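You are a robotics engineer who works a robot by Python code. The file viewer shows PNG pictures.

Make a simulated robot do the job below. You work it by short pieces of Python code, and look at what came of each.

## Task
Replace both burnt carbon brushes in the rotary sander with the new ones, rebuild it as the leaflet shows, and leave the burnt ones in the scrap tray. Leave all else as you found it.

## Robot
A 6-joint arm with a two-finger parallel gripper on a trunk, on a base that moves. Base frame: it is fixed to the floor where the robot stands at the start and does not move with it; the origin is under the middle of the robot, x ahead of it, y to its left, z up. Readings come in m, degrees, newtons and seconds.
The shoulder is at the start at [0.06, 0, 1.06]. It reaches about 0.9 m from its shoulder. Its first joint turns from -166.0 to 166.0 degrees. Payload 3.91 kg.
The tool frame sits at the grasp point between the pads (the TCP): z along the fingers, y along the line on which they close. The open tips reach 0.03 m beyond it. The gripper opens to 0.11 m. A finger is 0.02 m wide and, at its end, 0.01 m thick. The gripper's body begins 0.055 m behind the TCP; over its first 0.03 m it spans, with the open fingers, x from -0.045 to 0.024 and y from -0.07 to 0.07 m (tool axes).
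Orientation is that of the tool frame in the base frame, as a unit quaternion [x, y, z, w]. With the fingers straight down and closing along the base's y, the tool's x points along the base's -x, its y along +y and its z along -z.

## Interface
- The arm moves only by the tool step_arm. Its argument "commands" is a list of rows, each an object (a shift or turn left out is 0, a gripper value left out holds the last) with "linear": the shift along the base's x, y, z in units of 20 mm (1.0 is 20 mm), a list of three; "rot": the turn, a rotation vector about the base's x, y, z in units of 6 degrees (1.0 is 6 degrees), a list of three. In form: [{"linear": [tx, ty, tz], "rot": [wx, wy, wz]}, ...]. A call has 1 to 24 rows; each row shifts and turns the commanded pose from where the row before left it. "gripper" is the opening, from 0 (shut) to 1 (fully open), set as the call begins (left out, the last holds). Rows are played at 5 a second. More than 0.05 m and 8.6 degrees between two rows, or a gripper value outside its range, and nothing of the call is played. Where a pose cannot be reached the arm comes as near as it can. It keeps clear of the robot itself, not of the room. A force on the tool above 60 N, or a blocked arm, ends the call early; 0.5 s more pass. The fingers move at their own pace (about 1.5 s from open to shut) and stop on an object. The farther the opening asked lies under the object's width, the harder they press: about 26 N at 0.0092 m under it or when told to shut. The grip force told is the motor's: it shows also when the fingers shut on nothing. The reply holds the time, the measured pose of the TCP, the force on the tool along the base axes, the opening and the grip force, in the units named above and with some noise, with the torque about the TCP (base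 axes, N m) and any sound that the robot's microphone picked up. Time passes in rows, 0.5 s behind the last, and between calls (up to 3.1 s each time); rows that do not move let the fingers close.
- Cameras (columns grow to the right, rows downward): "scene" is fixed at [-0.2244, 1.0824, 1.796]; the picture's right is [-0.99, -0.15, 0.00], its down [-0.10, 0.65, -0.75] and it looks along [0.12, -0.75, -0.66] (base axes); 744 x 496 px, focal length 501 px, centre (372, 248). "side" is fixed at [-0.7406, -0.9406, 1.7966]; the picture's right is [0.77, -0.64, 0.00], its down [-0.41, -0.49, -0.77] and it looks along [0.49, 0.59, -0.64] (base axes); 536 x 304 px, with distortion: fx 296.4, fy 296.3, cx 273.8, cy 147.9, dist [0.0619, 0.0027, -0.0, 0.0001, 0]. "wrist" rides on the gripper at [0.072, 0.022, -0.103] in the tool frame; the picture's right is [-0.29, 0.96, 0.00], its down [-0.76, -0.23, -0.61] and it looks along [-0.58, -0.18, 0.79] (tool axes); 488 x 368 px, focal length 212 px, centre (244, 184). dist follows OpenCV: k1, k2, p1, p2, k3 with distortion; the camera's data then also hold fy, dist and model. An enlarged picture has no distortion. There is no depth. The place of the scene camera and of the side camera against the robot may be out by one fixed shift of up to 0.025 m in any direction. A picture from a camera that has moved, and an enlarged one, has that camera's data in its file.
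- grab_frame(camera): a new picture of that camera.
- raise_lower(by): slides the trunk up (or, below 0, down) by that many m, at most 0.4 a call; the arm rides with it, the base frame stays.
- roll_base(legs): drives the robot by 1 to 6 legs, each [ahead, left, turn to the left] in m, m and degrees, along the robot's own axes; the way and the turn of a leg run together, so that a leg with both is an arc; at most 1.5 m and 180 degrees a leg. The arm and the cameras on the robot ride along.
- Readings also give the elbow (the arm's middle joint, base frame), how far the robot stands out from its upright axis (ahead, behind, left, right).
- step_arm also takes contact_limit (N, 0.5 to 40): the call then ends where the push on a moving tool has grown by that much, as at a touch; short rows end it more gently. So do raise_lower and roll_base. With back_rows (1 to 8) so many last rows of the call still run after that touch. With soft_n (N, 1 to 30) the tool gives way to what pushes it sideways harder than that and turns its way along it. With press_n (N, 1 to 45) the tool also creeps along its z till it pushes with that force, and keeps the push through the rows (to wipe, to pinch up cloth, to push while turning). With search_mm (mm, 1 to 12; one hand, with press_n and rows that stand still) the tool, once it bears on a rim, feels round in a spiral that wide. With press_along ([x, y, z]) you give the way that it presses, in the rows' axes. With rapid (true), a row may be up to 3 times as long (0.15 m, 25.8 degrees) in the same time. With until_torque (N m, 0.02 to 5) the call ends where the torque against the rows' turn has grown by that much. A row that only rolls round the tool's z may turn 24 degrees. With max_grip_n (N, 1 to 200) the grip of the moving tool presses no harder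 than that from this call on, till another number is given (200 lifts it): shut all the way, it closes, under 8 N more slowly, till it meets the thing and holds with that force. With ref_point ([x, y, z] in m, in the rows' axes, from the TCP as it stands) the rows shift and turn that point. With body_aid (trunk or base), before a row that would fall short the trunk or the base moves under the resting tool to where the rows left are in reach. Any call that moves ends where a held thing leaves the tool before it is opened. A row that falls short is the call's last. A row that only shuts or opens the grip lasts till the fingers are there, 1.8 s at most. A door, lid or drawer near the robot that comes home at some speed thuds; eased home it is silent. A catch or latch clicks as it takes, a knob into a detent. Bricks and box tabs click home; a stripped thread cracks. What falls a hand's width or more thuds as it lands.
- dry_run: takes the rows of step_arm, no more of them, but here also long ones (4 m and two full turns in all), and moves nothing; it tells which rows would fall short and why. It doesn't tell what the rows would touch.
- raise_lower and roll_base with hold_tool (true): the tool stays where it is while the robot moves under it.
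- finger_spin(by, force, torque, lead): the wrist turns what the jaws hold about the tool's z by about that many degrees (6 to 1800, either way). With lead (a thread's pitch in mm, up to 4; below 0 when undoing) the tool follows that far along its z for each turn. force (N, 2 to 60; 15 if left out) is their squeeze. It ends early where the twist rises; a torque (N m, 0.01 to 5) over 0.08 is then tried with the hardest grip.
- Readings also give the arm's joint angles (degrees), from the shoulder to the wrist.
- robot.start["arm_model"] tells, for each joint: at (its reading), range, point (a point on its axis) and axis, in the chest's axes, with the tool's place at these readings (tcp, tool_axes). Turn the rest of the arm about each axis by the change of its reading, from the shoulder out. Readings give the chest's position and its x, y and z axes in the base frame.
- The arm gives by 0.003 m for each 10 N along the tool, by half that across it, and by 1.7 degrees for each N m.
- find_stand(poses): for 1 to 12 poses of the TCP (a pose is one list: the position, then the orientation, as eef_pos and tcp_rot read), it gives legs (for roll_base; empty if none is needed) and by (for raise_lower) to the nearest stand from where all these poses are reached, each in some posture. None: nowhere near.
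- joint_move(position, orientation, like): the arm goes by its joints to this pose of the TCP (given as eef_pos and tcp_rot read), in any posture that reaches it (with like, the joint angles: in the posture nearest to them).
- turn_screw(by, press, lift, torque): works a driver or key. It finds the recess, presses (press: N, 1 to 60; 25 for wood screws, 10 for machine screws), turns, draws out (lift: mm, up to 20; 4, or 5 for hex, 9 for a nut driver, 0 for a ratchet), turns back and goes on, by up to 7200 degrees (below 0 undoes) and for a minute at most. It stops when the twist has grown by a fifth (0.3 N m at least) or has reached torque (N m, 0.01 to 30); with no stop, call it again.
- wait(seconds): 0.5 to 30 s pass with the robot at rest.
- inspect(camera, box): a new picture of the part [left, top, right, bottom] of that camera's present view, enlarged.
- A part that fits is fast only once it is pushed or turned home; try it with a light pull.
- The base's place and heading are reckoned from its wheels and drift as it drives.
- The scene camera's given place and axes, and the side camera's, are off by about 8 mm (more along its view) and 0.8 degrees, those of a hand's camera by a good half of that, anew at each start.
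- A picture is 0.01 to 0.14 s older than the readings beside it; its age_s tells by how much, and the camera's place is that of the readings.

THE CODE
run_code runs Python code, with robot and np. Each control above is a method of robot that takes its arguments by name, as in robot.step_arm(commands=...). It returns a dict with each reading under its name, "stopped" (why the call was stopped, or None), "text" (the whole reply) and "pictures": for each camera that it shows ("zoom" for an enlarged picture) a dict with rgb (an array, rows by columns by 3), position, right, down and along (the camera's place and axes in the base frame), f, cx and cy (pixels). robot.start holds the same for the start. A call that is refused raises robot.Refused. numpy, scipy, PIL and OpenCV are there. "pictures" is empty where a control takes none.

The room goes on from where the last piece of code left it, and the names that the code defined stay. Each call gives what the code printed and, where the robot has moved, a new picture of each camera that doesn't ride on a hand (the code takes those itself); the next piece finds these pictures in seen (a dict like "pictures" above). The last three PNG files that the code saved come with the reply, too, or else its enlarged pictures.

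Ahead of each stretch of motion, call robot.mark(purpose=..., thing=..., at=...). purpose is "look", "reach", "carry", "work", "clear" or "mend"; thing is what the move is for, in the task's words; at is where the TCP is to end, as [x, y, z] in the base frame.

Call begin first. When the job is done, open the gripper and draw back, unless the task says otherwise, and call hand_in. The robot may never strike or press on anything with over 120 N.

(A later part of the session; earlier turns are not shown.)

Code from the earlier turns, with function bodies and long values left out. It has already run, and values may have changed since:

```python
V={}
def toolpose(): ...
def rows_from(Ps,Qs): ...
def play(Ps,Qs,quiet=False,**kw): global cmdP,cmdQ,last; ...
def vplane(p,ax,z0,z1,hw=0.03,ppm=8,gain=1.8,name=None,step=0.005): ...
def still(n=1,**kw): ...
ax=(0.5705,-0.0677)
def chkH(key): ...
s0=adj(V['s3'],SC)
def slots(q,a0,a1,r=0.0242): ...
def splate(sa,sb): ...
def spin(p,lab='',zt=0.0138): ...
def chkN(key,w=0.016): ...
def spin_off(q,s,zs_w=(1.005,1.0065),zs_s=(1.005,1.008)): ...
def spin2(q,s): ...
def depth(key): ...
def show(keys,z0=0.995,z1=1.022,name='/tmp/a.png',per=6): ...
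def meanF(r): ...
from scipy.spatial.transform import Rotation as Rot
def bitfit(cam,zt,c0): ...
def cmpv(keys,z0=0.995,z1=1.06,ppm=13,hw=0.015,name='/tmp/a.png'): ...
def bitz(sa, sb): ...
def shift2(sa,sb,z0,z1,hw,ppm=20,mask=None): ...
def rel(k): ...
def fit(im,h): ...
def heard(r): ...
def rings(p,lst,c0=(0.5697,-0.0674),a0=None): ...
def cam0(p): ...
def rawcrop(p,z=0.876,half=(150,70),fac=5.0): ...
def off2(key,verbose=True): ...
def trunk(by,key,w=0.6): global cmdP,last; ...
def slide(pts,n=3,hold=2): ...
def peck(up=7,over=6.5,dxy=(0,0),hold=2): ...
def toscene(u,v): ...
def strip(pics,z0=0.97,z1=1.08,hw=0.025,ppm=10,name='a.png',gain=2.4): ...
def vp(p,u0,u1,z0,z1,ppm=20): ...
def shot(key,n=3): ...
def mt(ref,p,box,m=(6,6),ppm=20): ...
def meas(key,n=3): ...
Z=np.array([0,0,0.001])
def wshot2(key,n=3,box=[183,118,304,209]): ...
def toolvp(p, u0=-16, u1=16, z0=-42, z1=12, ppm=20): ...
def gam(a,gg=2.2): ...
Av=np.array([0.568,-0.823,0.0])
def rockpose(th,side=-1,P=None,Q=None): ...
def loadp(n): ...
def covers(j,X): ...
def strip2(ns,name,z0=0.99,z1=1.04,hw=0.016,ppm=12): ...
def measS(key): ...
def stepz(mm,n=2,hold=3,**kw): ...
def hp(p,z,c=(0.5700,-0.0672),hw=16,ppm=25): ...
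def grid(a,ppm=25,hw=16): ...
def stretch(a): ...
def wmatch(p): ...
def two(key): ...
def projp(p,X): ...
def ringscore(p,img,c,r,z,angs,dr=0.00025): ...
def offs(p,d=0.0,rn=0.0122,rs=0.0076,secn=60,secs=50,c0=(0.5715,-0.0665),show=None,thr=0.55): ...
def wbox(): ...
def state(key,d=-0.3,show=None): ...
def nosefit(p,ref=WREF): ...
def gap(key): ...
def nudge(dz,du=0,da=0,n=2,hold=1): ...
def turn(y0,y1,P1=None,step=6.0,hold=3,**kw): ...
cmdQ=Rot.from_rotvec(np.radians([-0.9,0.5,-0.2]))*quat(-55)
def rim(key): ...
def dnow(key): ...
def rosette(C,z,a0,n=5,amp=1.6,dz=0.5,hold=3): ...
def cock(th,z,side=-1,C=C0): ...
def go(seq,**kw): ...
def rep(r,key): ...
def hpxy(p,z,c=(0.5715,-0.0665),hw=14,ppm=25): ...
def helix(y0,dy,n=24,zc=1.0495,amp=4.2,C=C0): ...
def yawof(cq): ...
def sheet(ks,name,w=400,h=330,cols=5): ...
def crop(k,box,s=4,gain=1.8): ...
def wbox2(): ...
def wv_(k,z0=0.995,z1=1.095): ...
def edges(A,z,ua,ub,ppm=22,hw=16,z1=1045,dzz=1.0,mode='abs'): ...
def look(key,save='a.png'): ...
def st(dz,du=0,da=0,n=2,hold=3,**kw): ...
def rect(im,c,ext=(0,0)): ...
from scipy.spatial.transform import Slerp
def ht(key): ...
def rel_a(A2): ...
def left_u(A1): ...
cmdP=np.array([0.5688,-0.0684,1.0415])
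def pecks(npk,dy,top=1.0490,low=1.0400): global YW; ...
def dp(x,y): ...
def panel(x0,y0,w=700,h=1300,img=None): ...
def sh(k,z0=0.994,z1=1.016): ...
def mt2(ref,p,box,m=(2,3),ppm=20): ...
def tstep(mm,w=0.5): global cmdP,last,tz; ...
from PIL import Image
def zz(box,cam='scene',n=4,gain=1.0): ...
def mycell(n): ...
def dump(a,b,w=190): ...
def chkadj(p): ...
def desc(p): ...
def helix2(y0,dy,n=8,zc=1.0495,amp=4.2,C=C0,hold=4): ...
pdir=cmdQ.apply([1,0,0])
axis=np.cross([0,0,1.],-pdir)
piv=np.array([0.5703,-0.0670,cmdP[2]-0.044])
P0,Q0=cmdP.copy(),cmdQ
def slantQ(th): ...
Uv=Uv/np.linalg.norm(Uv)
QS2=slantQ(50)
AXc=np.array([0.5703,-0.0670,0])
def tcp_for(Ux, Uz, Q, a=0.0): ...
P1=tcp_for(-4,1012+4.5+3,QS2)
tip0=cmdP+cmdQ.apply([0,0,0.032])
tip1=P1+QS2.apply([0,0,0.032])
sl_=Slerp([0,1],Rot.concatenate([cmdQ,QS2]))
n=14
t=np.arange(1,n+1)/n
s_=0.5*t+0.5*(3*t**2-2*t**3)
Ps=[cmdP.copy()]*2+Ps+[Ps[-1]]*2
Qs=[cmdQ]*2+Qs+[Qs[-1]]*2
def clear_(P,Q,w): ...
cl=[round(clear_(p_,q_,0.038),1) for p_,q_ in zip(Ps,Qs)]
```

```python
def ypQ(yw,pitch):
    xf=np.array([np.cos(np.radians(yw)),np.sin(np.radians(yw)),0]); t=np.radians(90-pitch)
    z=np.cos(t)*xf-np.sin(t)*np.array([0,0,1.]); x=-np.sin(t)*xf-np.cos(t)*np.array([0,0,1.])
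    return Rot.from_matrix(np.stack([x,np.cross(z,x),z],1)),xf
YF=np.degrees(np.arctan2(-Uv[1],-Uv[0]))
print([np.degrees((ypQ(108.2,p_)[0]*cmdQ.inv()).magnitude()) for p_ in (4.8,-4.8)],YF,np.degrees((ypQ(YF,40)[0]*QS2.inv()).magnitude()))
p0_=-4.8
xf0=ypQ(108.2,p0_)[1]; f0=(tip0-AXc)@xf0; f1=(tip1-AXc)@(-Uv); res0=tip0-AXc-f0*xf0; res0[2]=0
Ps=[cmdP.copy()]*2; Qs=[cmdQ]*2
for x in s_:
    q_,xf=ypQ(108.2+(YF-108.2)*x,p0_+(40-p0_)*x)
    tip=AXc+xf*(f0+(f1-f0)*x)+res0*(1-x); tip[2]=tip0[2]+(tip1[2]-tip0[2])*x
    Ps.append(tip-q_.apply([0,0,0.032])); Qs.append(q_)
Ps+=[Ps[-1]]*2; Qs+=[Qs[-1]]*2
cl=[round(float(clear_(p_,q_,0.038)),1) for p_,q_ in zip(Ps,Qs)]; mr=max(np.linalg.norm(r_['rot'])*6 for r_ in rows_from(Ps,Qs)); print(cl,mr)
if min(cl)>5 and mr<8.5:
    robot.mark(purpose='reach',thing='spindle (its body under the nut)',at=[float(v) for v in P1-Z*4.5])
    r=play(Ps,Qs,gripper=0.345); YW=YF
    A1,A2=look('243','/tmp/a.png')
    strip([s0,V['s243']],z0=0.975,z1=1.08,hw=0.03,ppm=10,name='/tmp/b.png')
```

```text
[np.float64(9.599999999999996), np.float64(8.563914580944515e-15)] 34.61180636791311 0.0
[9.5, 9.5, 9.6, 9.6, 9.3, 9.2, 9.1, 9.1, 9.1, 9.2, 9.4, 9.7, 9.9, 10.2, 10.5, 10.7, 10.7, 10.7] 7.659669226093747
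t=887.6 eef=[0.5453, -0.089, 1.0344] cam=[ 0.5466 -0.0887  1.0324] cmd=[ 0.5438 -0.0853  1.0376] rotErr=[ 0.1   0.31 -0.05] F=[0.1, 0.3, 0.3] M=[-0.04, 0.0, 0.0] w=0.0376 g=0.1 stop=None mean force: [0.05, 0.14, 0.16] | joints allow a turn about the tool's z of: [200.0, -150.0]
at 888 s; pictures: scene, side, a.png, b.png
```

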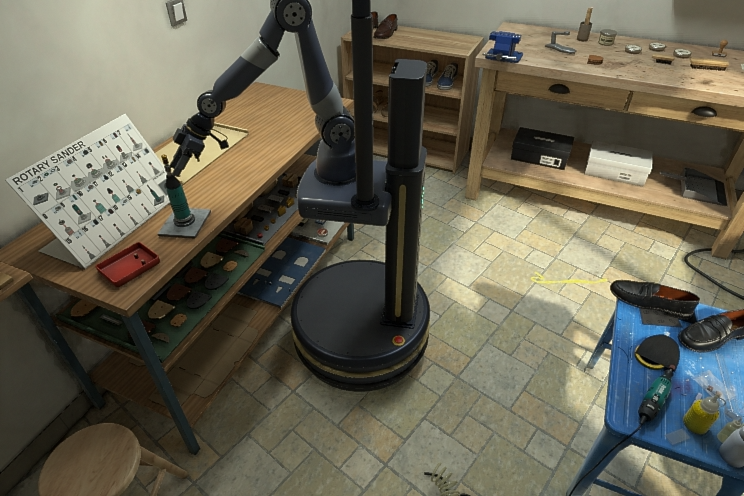

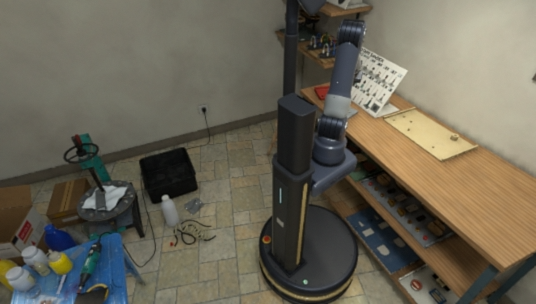

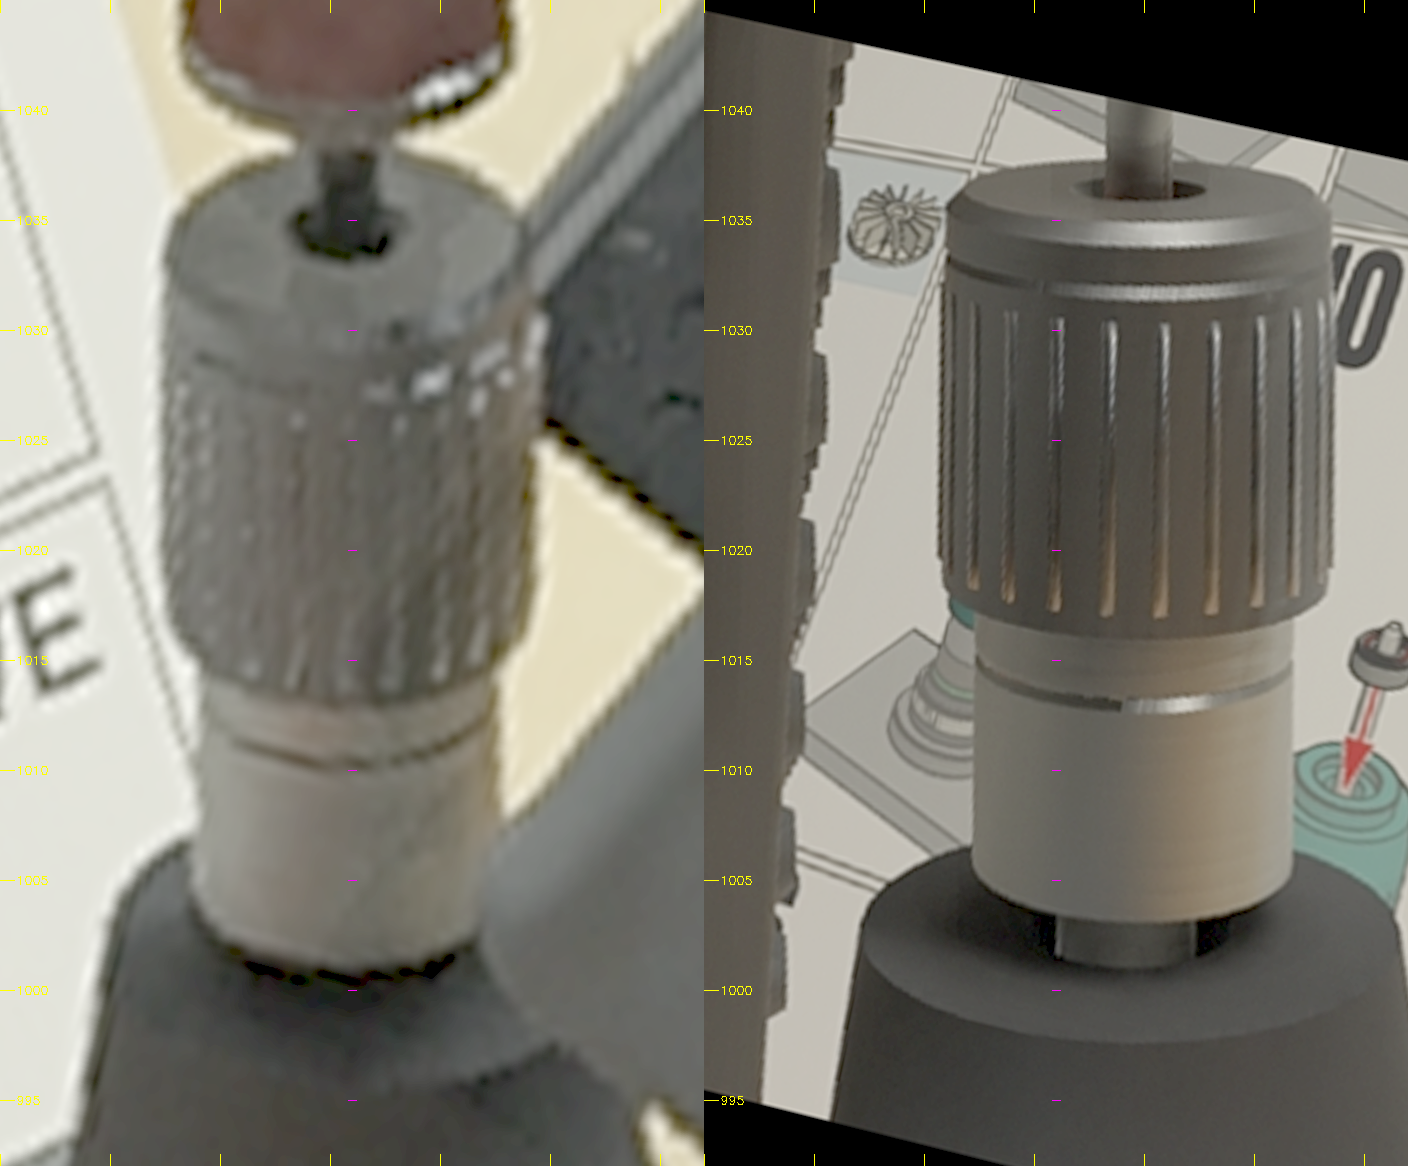

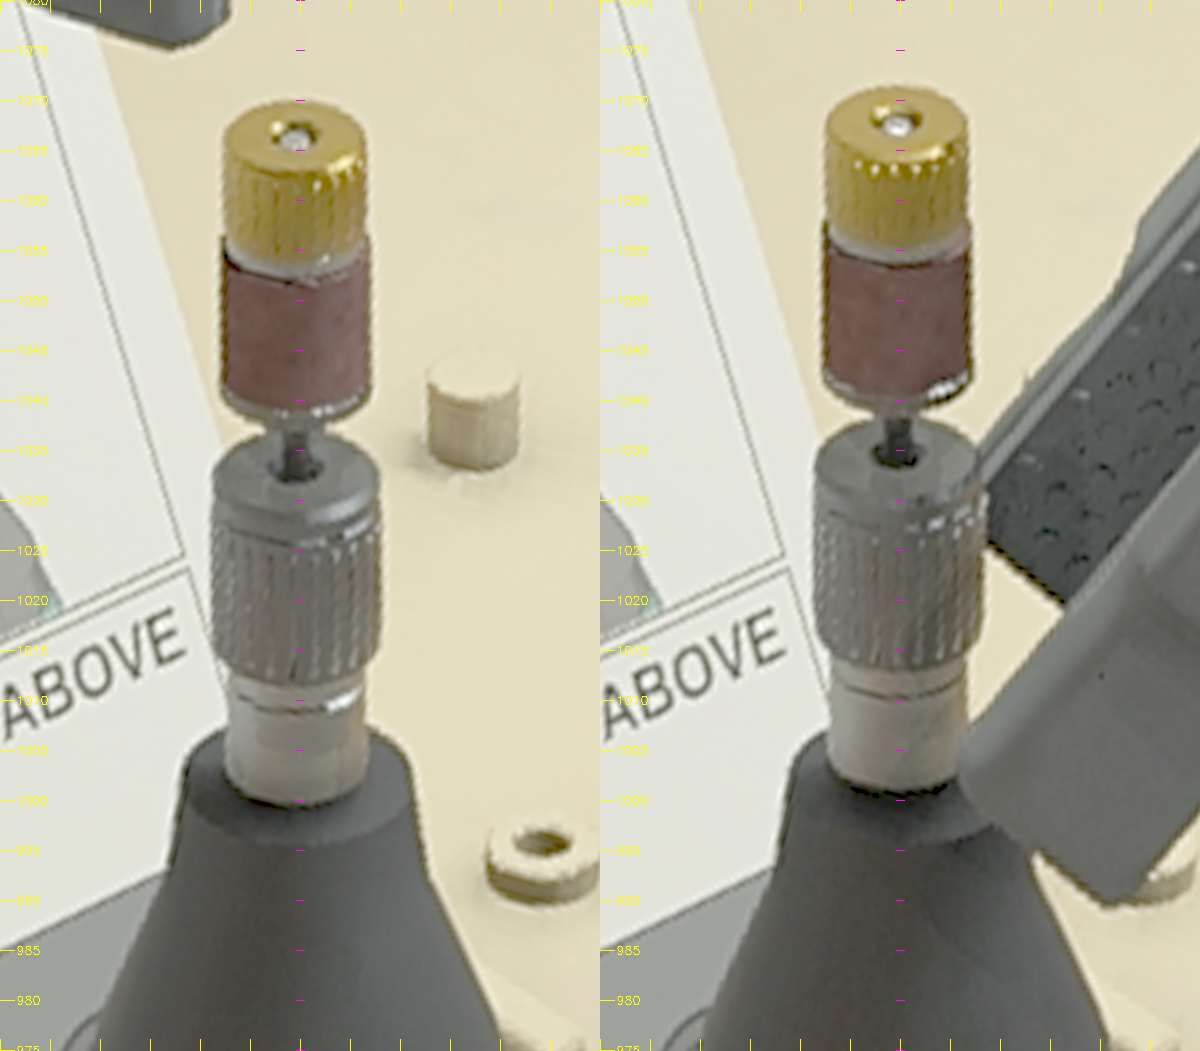

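```python
print(ax)
pf=robot.grab_frame(camera='wrist')['pictures']['wrist']; x,y=projp(pf,np.array([0.5735,-0.0695,1.016])); x=int(x); y=int(y)
pw=wshot2('243w',n=3,box=[x-61,y-46,x+61,y+46])
A=vplane(pw,(0.5735,-0.0695),0.985,1.05,hw=0.035,ppm=14,gain=2.0); Image.fromarray(A).save('/tmp/a.png')
Rm,Tm=toolpose(); print(Tm,pw['position'],Rm.T@(pw['position']-Tm))
```

```text
(0.5705, -0.0677)
[ 0.5466 -0.0887  1.0324] [ 0.4344 -0.1395  1.0655] [ 0.072  0.022 -0.103]
at 888 s; pictures: a.png
```

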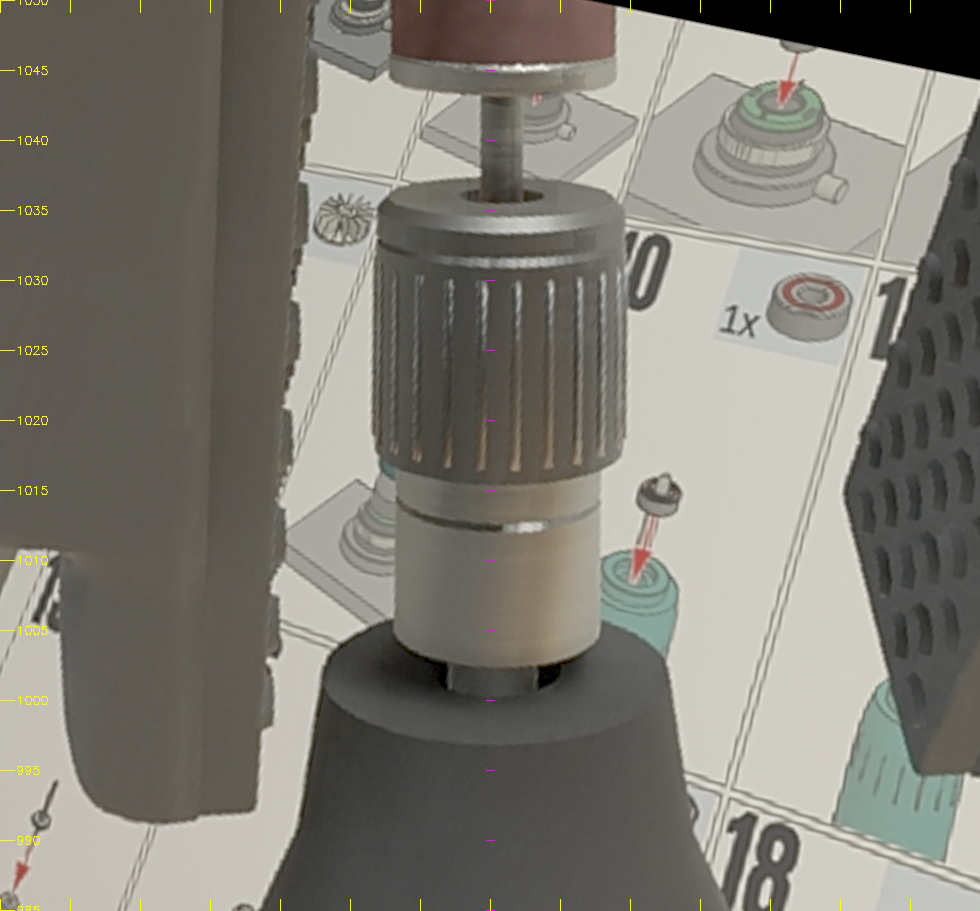

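```python
robot.mark(purpose='reach',thing='spindle (its body under the nut)',at=[0.5473,-0.0828,1.031])
r=st(-2.4,du=-5.3,da=-3.8,n=4,hold=3,gripper=0.19)
def look2(key):
    pf=robot.grab_frame(camera='wrist')['pictures']['wrist']; x,y=projp(pf,np.array([0.5735,-0.0695,1.014])); x=int(x); y=int(y)
    pw=wshot2(key,n=3,box=[x-41,y-31,x+41,y+31]); s=shot(key,3)
    A1=vplane(s,ax,0.988,1.038,hw=0.02,ppm=18,gain=2.4); A2=vplane(pw,(0.5735,-0.0695),0.988,1.038,hw=0.02,ppm=18,gain=2.0)
    Image.fromarray(np.hstack([A1,A2])).save('/tmp/a.png')
look2('244')
```

```text
z 1035.2 eef [0.5482, -0.0821, 1.0307] F [-0.1, 0.2, 0.6] mean [0.18 0.39 0.05] w 0.0207 [] None
at 889 s; pictures: scene, side, a.png
```

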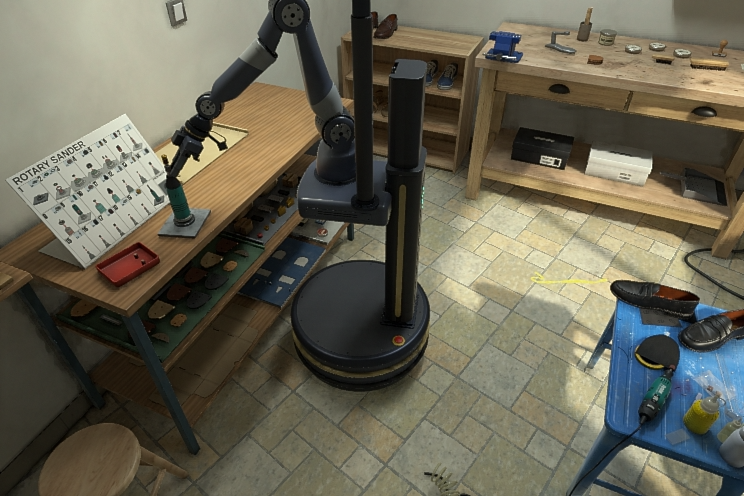

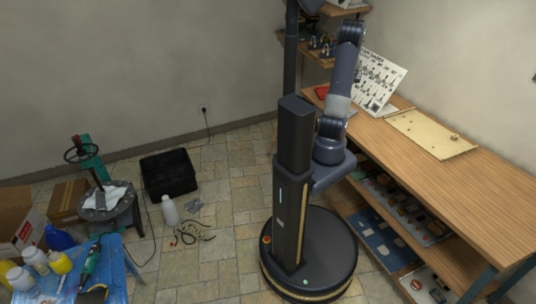

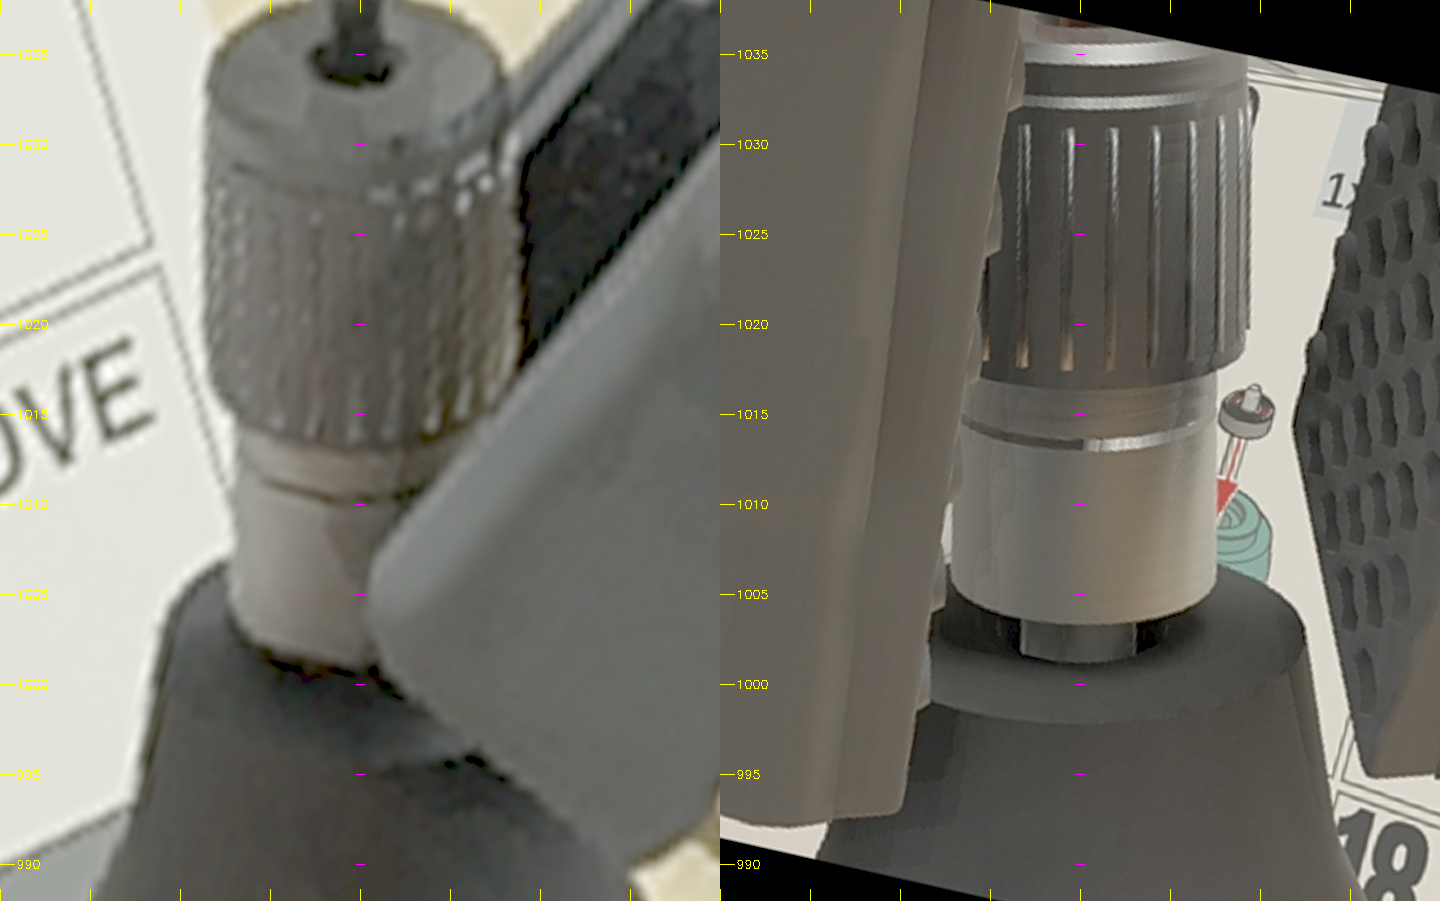

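```python
r=st(-1.3,da=-1.2,n=2,hold=1)
robot.mark(purpose='work',thing='spindle (grip its body)',at=[0.5475,-0.081,1.0295])
r=still(7,gripper=0.0,max_grip_n=12); print(meanF(r),heard(r))
look2('245')
```

```text
z 1033.9 eef [0.5492, -0.0811, 1.0301] F [-0.7, -0.6, -0.6] mean None w 0.0207 [] None
t=892.1 eef=[0.5491, -0.0815, 1.0303] cam=[ 0.5489 -0.0822  1.0307] cmd=[ 0.5453 -0.0782  1.0339] rotErr=[-0.02  0.22 -0.19] F=[-0.1, -1.1, 2.0] M=[0.01, -0.06, -0.04] w=0.013 g=11.3 stop=None mean force: [-0.01, -1.09, 1.02] | joints allow a turn about the tool's z of: [190.0, -150.0]
[-0.01 -1.09  1.02] []
at 892 s; pictures: scene, side, a.png
```

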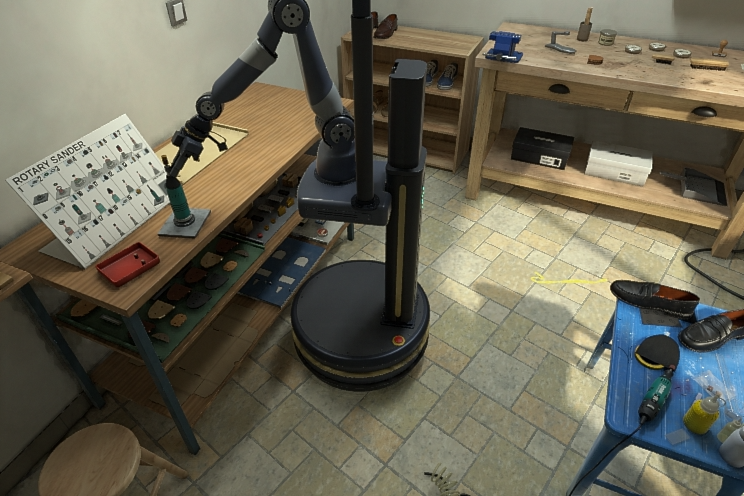

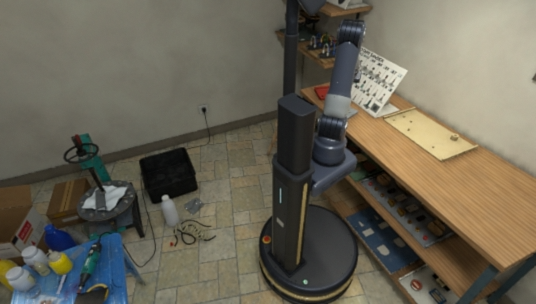

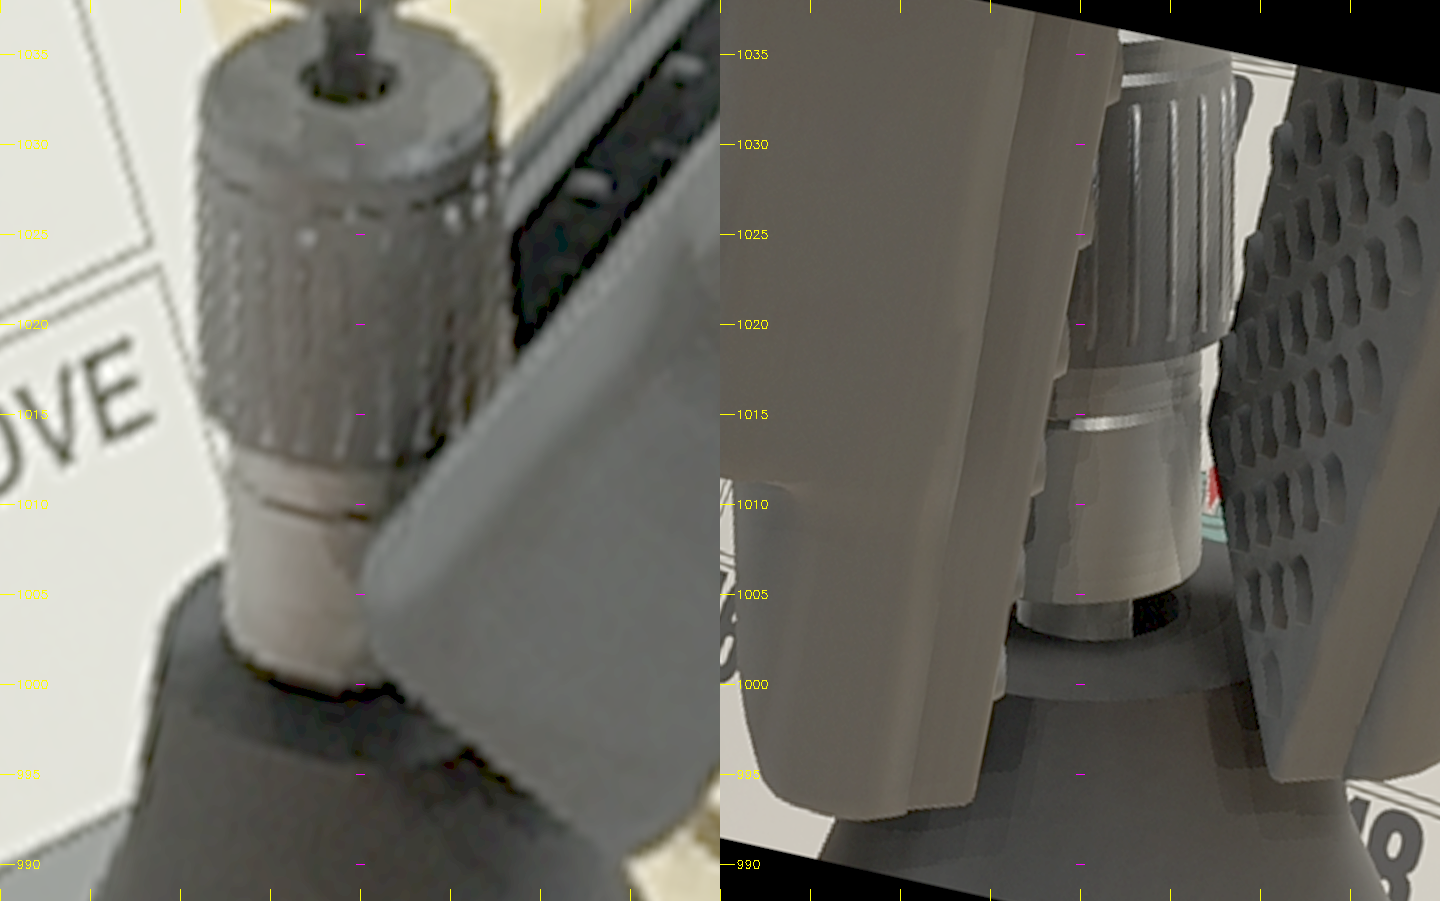

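```python
robot.mark(purpose='work',thing='spindle (press home)',at=[0.548,-0.082,1.027])
r=st(0,da=0.8,n=1,hold=3,gripper=0.0,max_grip_n=18); n_=0; shot('246_0')
for k in range(7):
    r=st(-0.8,n=2,hold=3); n_+=1; shot('246_%d'%n_); f=meanF(r)[2]
    if f>7.0 or heard(r): break
look2('246')
strip([s0]+[V['s246_%d'%i] for i in range(n_+1)],z0=0.995,z1=1.04,hw=0.0095,ppm=10,name='/tmp/b.png')
```

```text
z 1033.9 eef [0.5497, -0.0815, 1.0294] F [-0.1, 0.2, 1.3] mean [ 0.08 -0.39  1.27] w 0.0127 [] None
z 1033.1 eef [0.5477, -0.082, 1.0286] F [-0.3, -0.5, 2.4] mean [ 0.23 -0.25  3.02] w 0.0127 ['heard: snap'] None
at 895 s; pictures: scene, side, a.png, b.png
```

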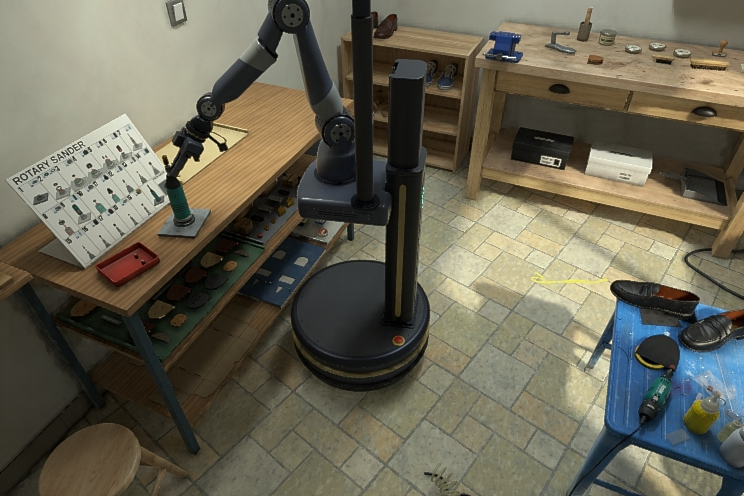

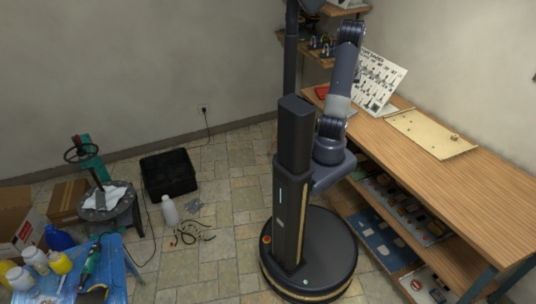

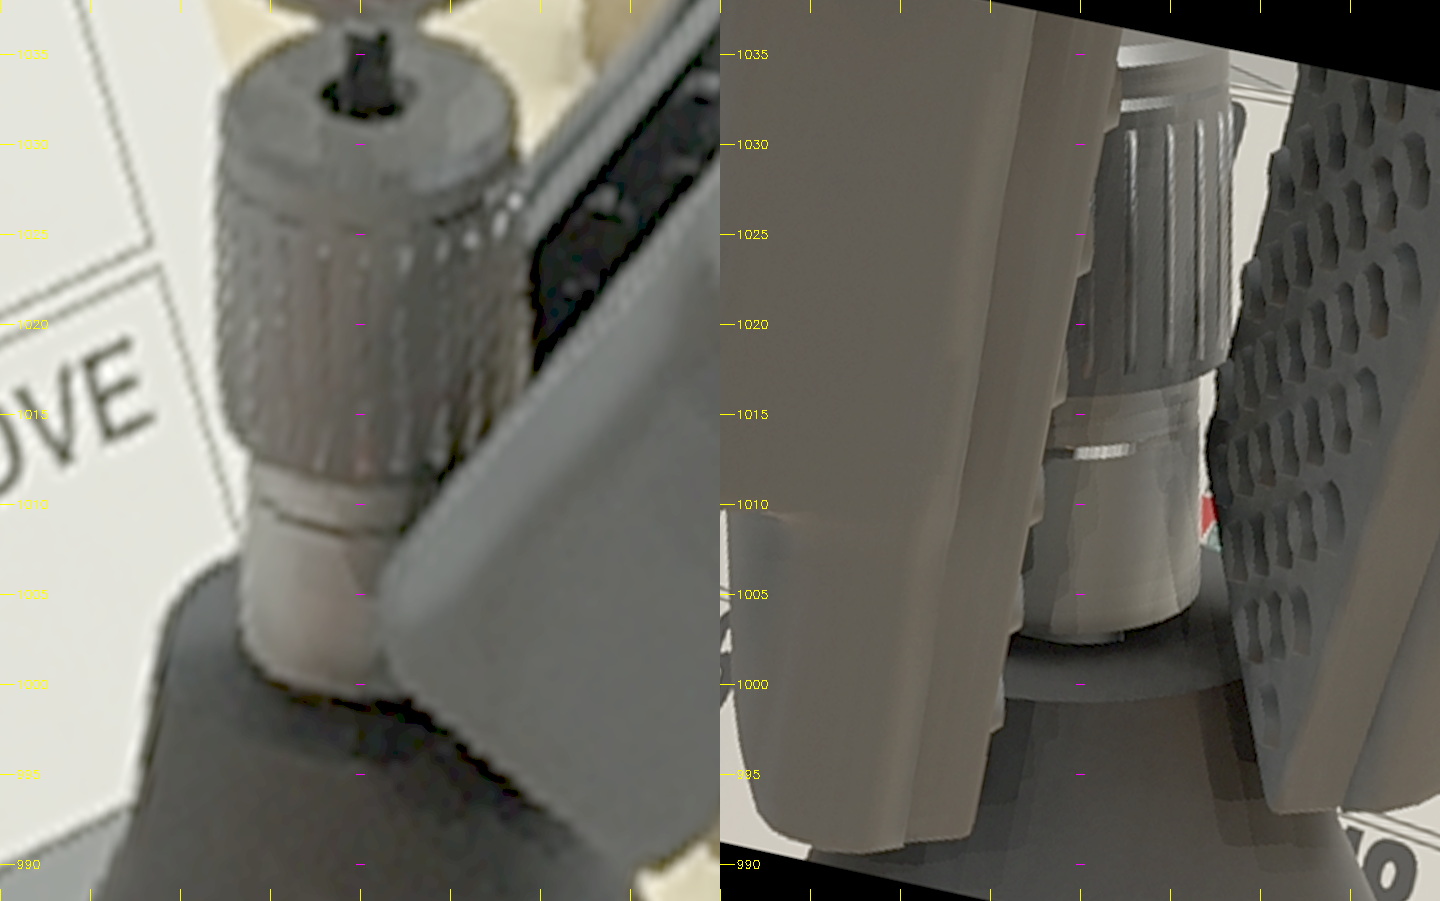

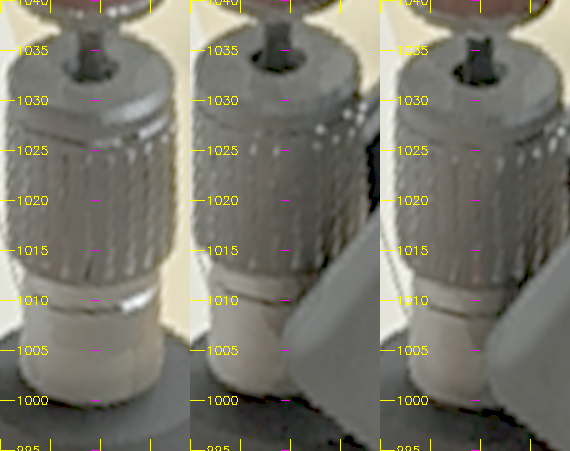

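```python
robot.mark(purpose='work',thing='spindle (light pull check)',at=[0.548,-0.082,1.0312])
r=st(3.4,da=0.4,n=6,hold=5); shot('247')
print(r['text'])
strip([s0,V['s246'],V['s247']],z0=0.99,z1=1.08,hw=0.02,ppm=11,name='/tmp/b.png')
print(mt2(V['s246'],V['s247'],(-6,6,1056,1070),m=(2,5)))
```

```text
z 1036.5 eef [0.5477, -0.0818, 1.0315] F [0.0, -0.7, -1.4] mean [ 0.21 -0.78 -0.79] w 0.0127 [] None
time: 897.9
eef_pos: [0.5477, -0.0818, 1.0315]
tcp_rot: [-0.279, 0.898, 0.1, 0.324]
ft_force: [0.0, -0.7, -1.4]
mean force: [0.21, -0.78, -0.79]
ft_torque: [-0.12, 0.04, -0.03]
width: 0.0127
grasp_force: 15.1
joint angles: [-29.2, 21.8, 0.0, 105.1, 16.5, 14.2, -20.9]
elbow: [0.2195, -0.2749, 1.4144]
joints allow a turn about the tool's z of: [190.0, -150.0]
trunk travel left (down, up): [-0.507, 0.083]
robot x, y, heading: [0.0632, -0.3259, -1.0]
stands out: [0.511, 0.296, 0.296, 0.296]
chest position: [0.0651, -0.324, 1.0669]
chest axes: [[0.9999, -0.017, -0.0006], [0.017, 0.9999, -0.0008], [0.0006, 0.0008, 1.0]]
(np.float64(-1.6), np.float64(2.199934807937825))
at 898 s; pictures: scene, side, b.png
```

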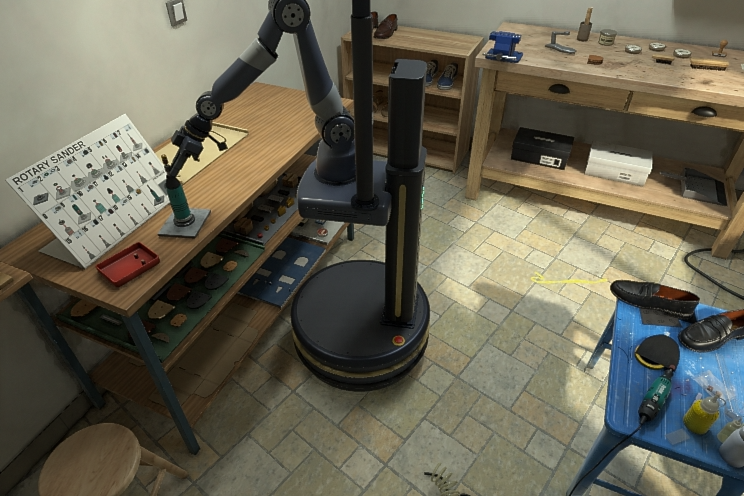

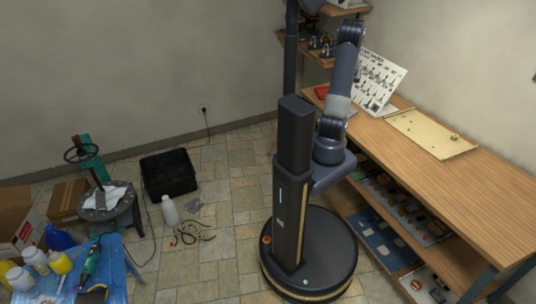

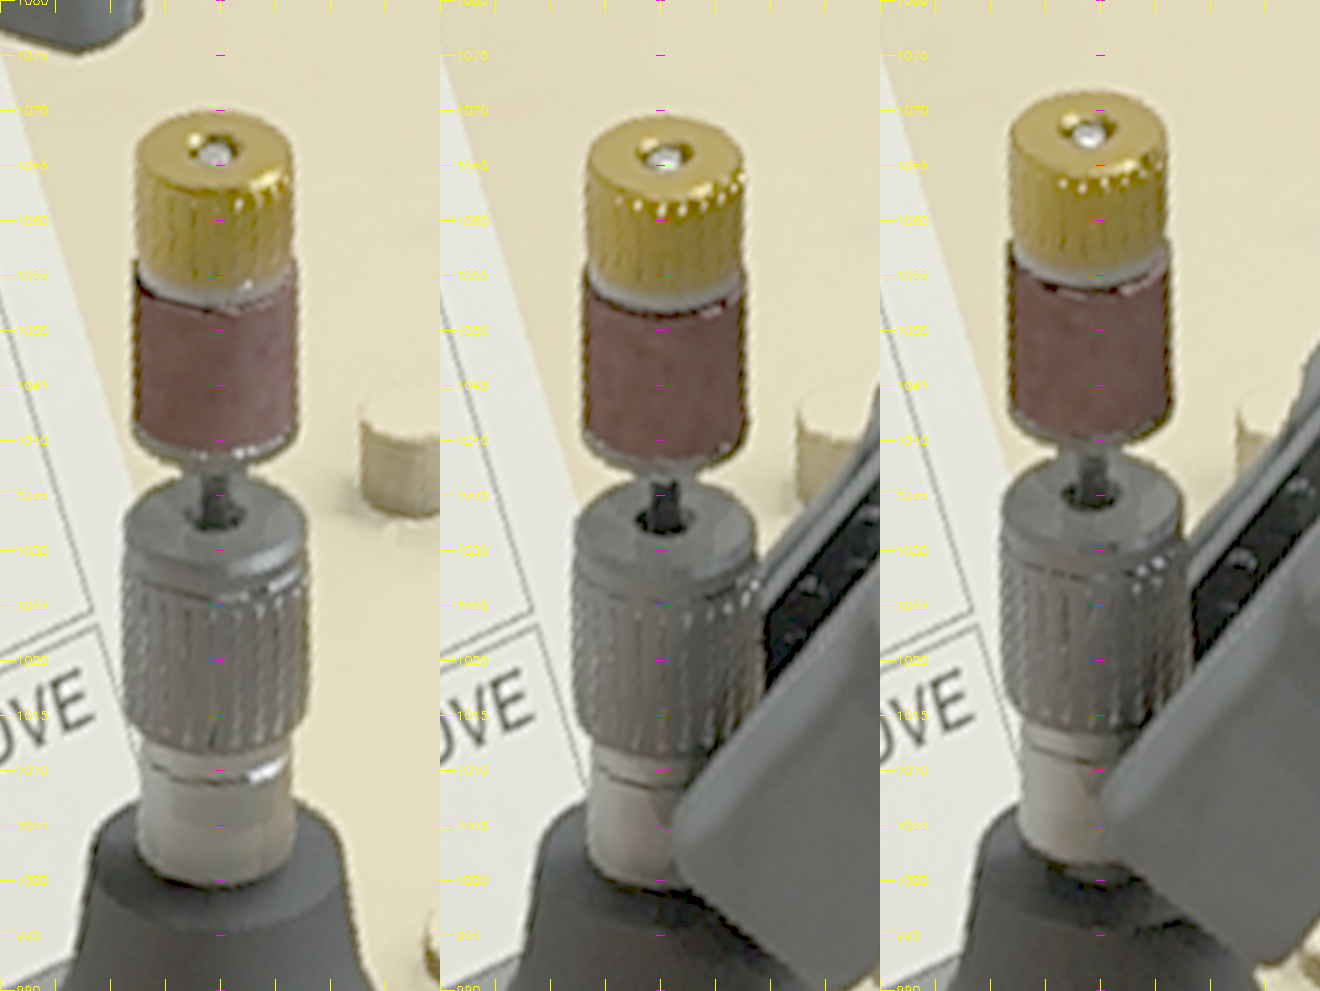

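```python
r=robot.wait(seconds=1.5); last=r; print(r['text'][:260])
look2('248')
```

```text
time: 899.4
eef_pos: [0.5476, -0.0817, 1.032]
tcp_rot: [-0.279, 0.898, 0.1, 0.324]
ft_force: [1.3, -0.9, -0.7]
mean force: [0.38, -1.29, -0.97]
ft_torque: [-0.08, 0.01, -0.05]
width: 0.0127
grasp_force: 14.9
joint angles: [-29.2, 21.7, 0.0, 105.1, 16.4, 14.2,
at 899 s; pictures: scene, side, a.png
```

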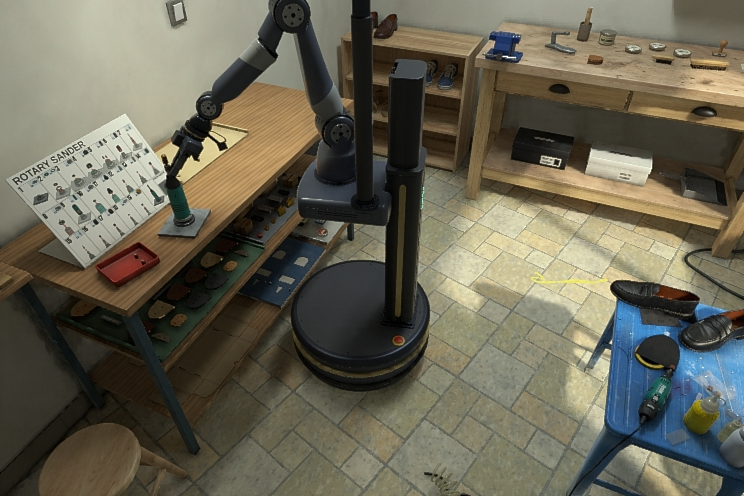

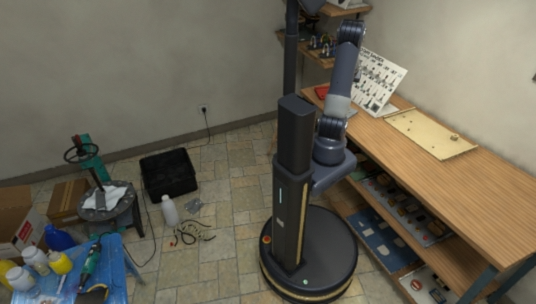

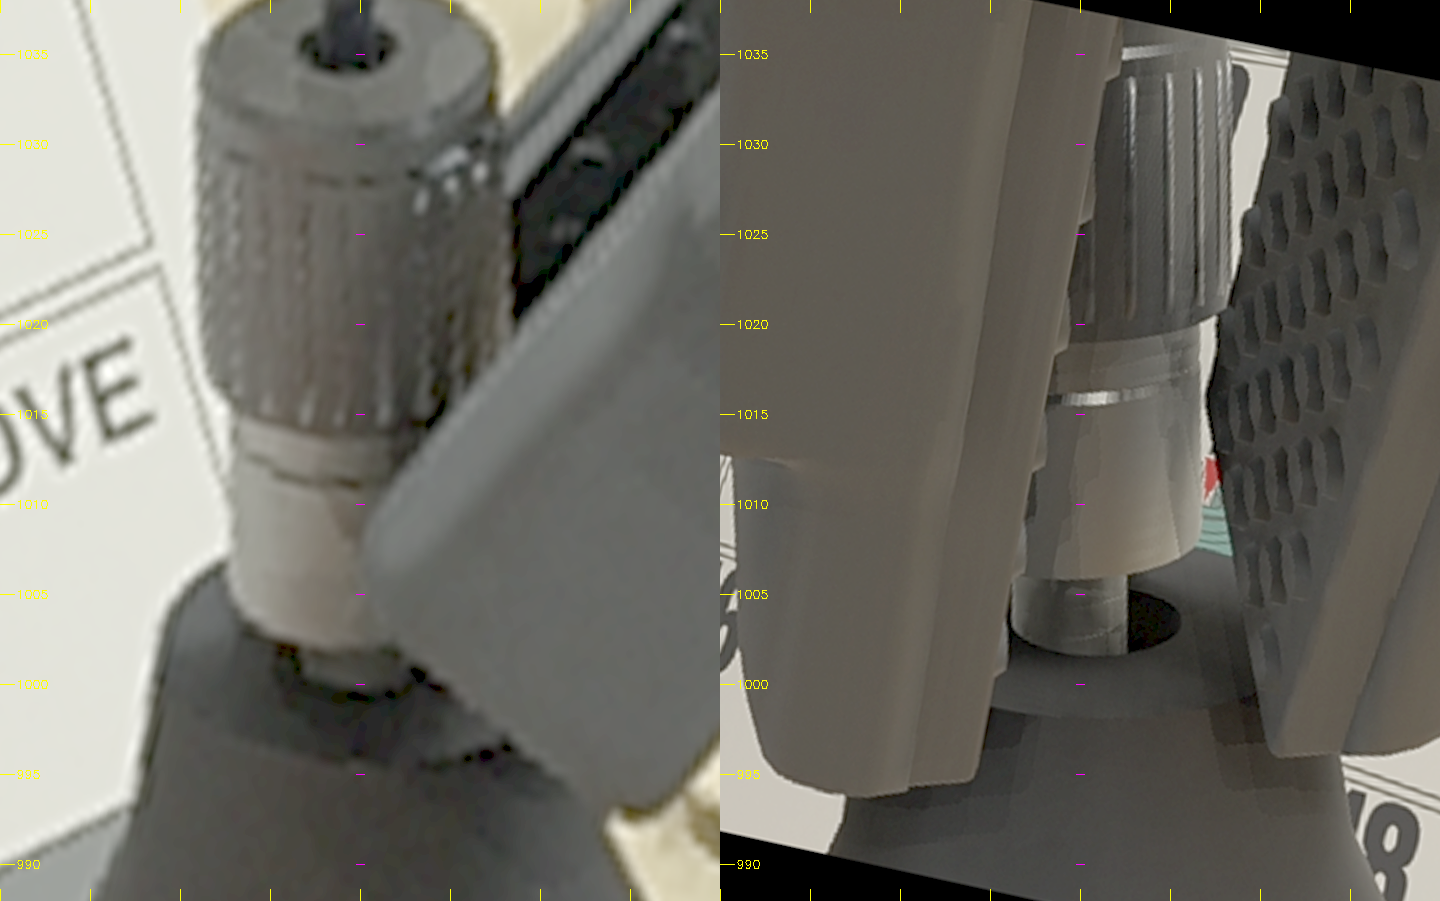

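```python
r=st(0,da=1.4,du=0.5,n=2,hold=8)
look2('249')
```

```text
z 1036.5 eef [0.5487, -0.0819, 1.0318] F [-0.2, 0.1, -3.3] mean [ 0.03  0.15 -2.2 ] w 0.0127 [] None
at 901 s; pictures: scene, side, a.png
```

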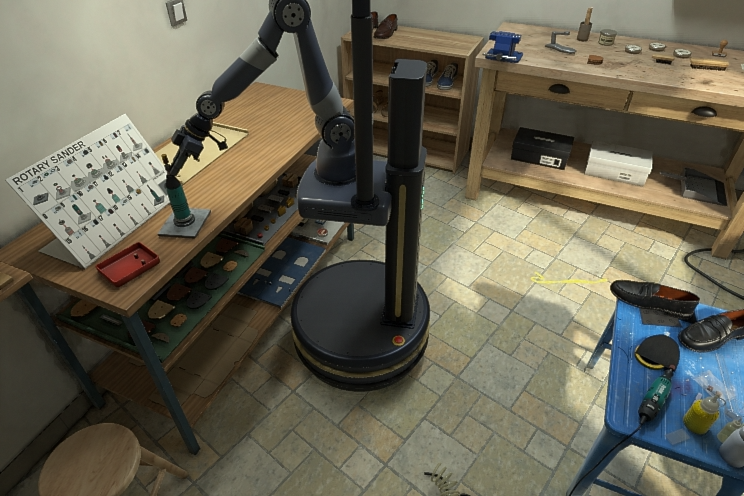

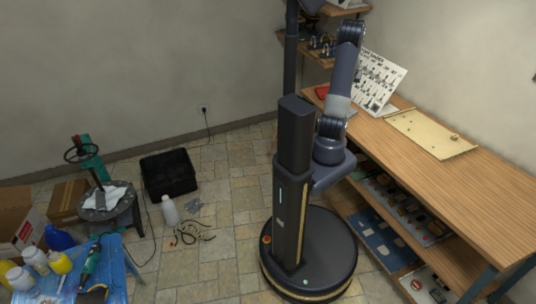

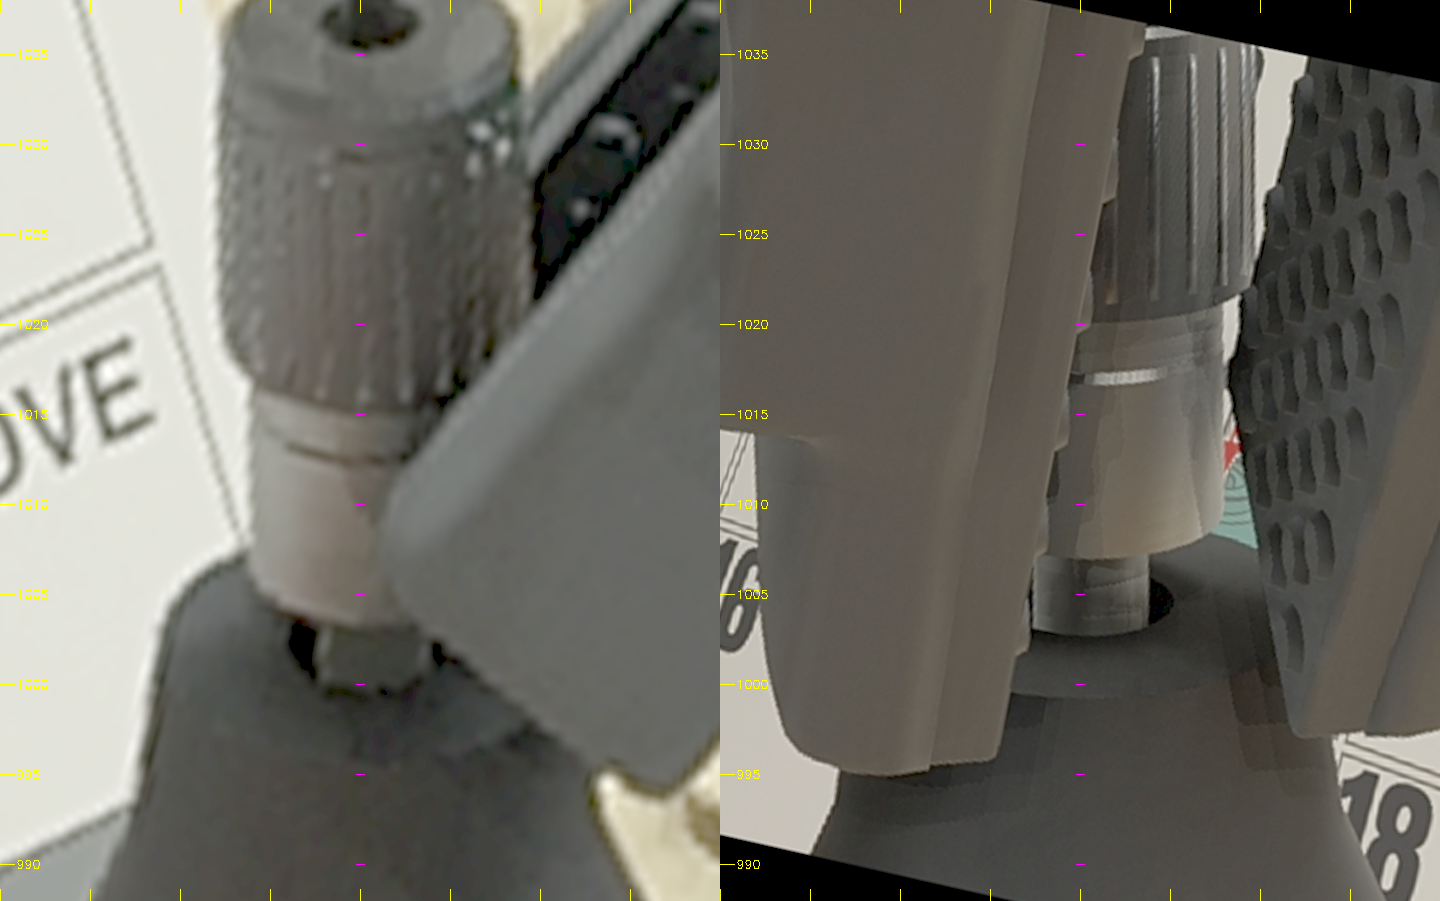

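```python
robot.mark(purpose='carry',thing='spindle with rotor (set back on its seat)',at=[0.5487,-0.0819,1.0282])
r=st(-3.8,da=0.3,du=-0.3,n=4,hold=3)
robot.mark(purpose='clear',thing='spindle',at=[0.505,-0.112,1.085])
back=-cmdQ.apply([0,0,1.]); P0=cmdP.copy()
ds=[0,0,0,0.003,0.011,0.024,0.040,0.055,0.066,0.072,0.074]
r=play([P0+back*d for d in ds],[cmdQ]*len(ds),gripper=0.33,max_grip_n=200); print(heard(r))
shot('250',5)
strip([s0,V['s250']],z0=0.985,z1=1.078,hw=0.02,ppm=13,name='/tmp/b.png')
for nm,bx in dict(nose=(-14,14,988,998),sp_bottom=(-6,6,997,1004),groove=(-7,7,1006,1014),nut_top=(-9,9,1025,1036),flange=(-8,8,1036,1043),sleeve_top=(-8,8,1049,1057),top=(-8,8,1060,1072)).items():
    print(nm,np.round(mt2(s0,V['s250'],bx,m=(2.5,2.5)),2))
```

```text
z 1032.7 eef [0.5495, -0.0832, 1.0283] F [-0.3, -0.2, 2.1] mean [-0.2  -0.18  0.71] w 0.0127 [] None
t=906.4 eef=[0.5111, -0.1112, 1.0839] cam=[ 0.5102 -0.1124  1.0843] cmd=[ 0.5076 -0.1077  1.0894] rotErr=[-0.07  0.06 -0.13] F=[0.4, -0.7, 0.1] M=[-0.01, -0.01, 0.03] w=0.0363 g=0.1 stop=None joints allow a turn about the tool's z of: [190.0, -150.0]
[]
nose [0.7 0.2]
sp_bottom [0.7  0.24]
groove [0.55 0.3 ]
nut_top [0.5  0.22]
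flange [0.55 0.21]
sleeve_top [0.5  0.09]
top [0.45 0.12]
at 906 s; pictures: scene, side, b.png
```

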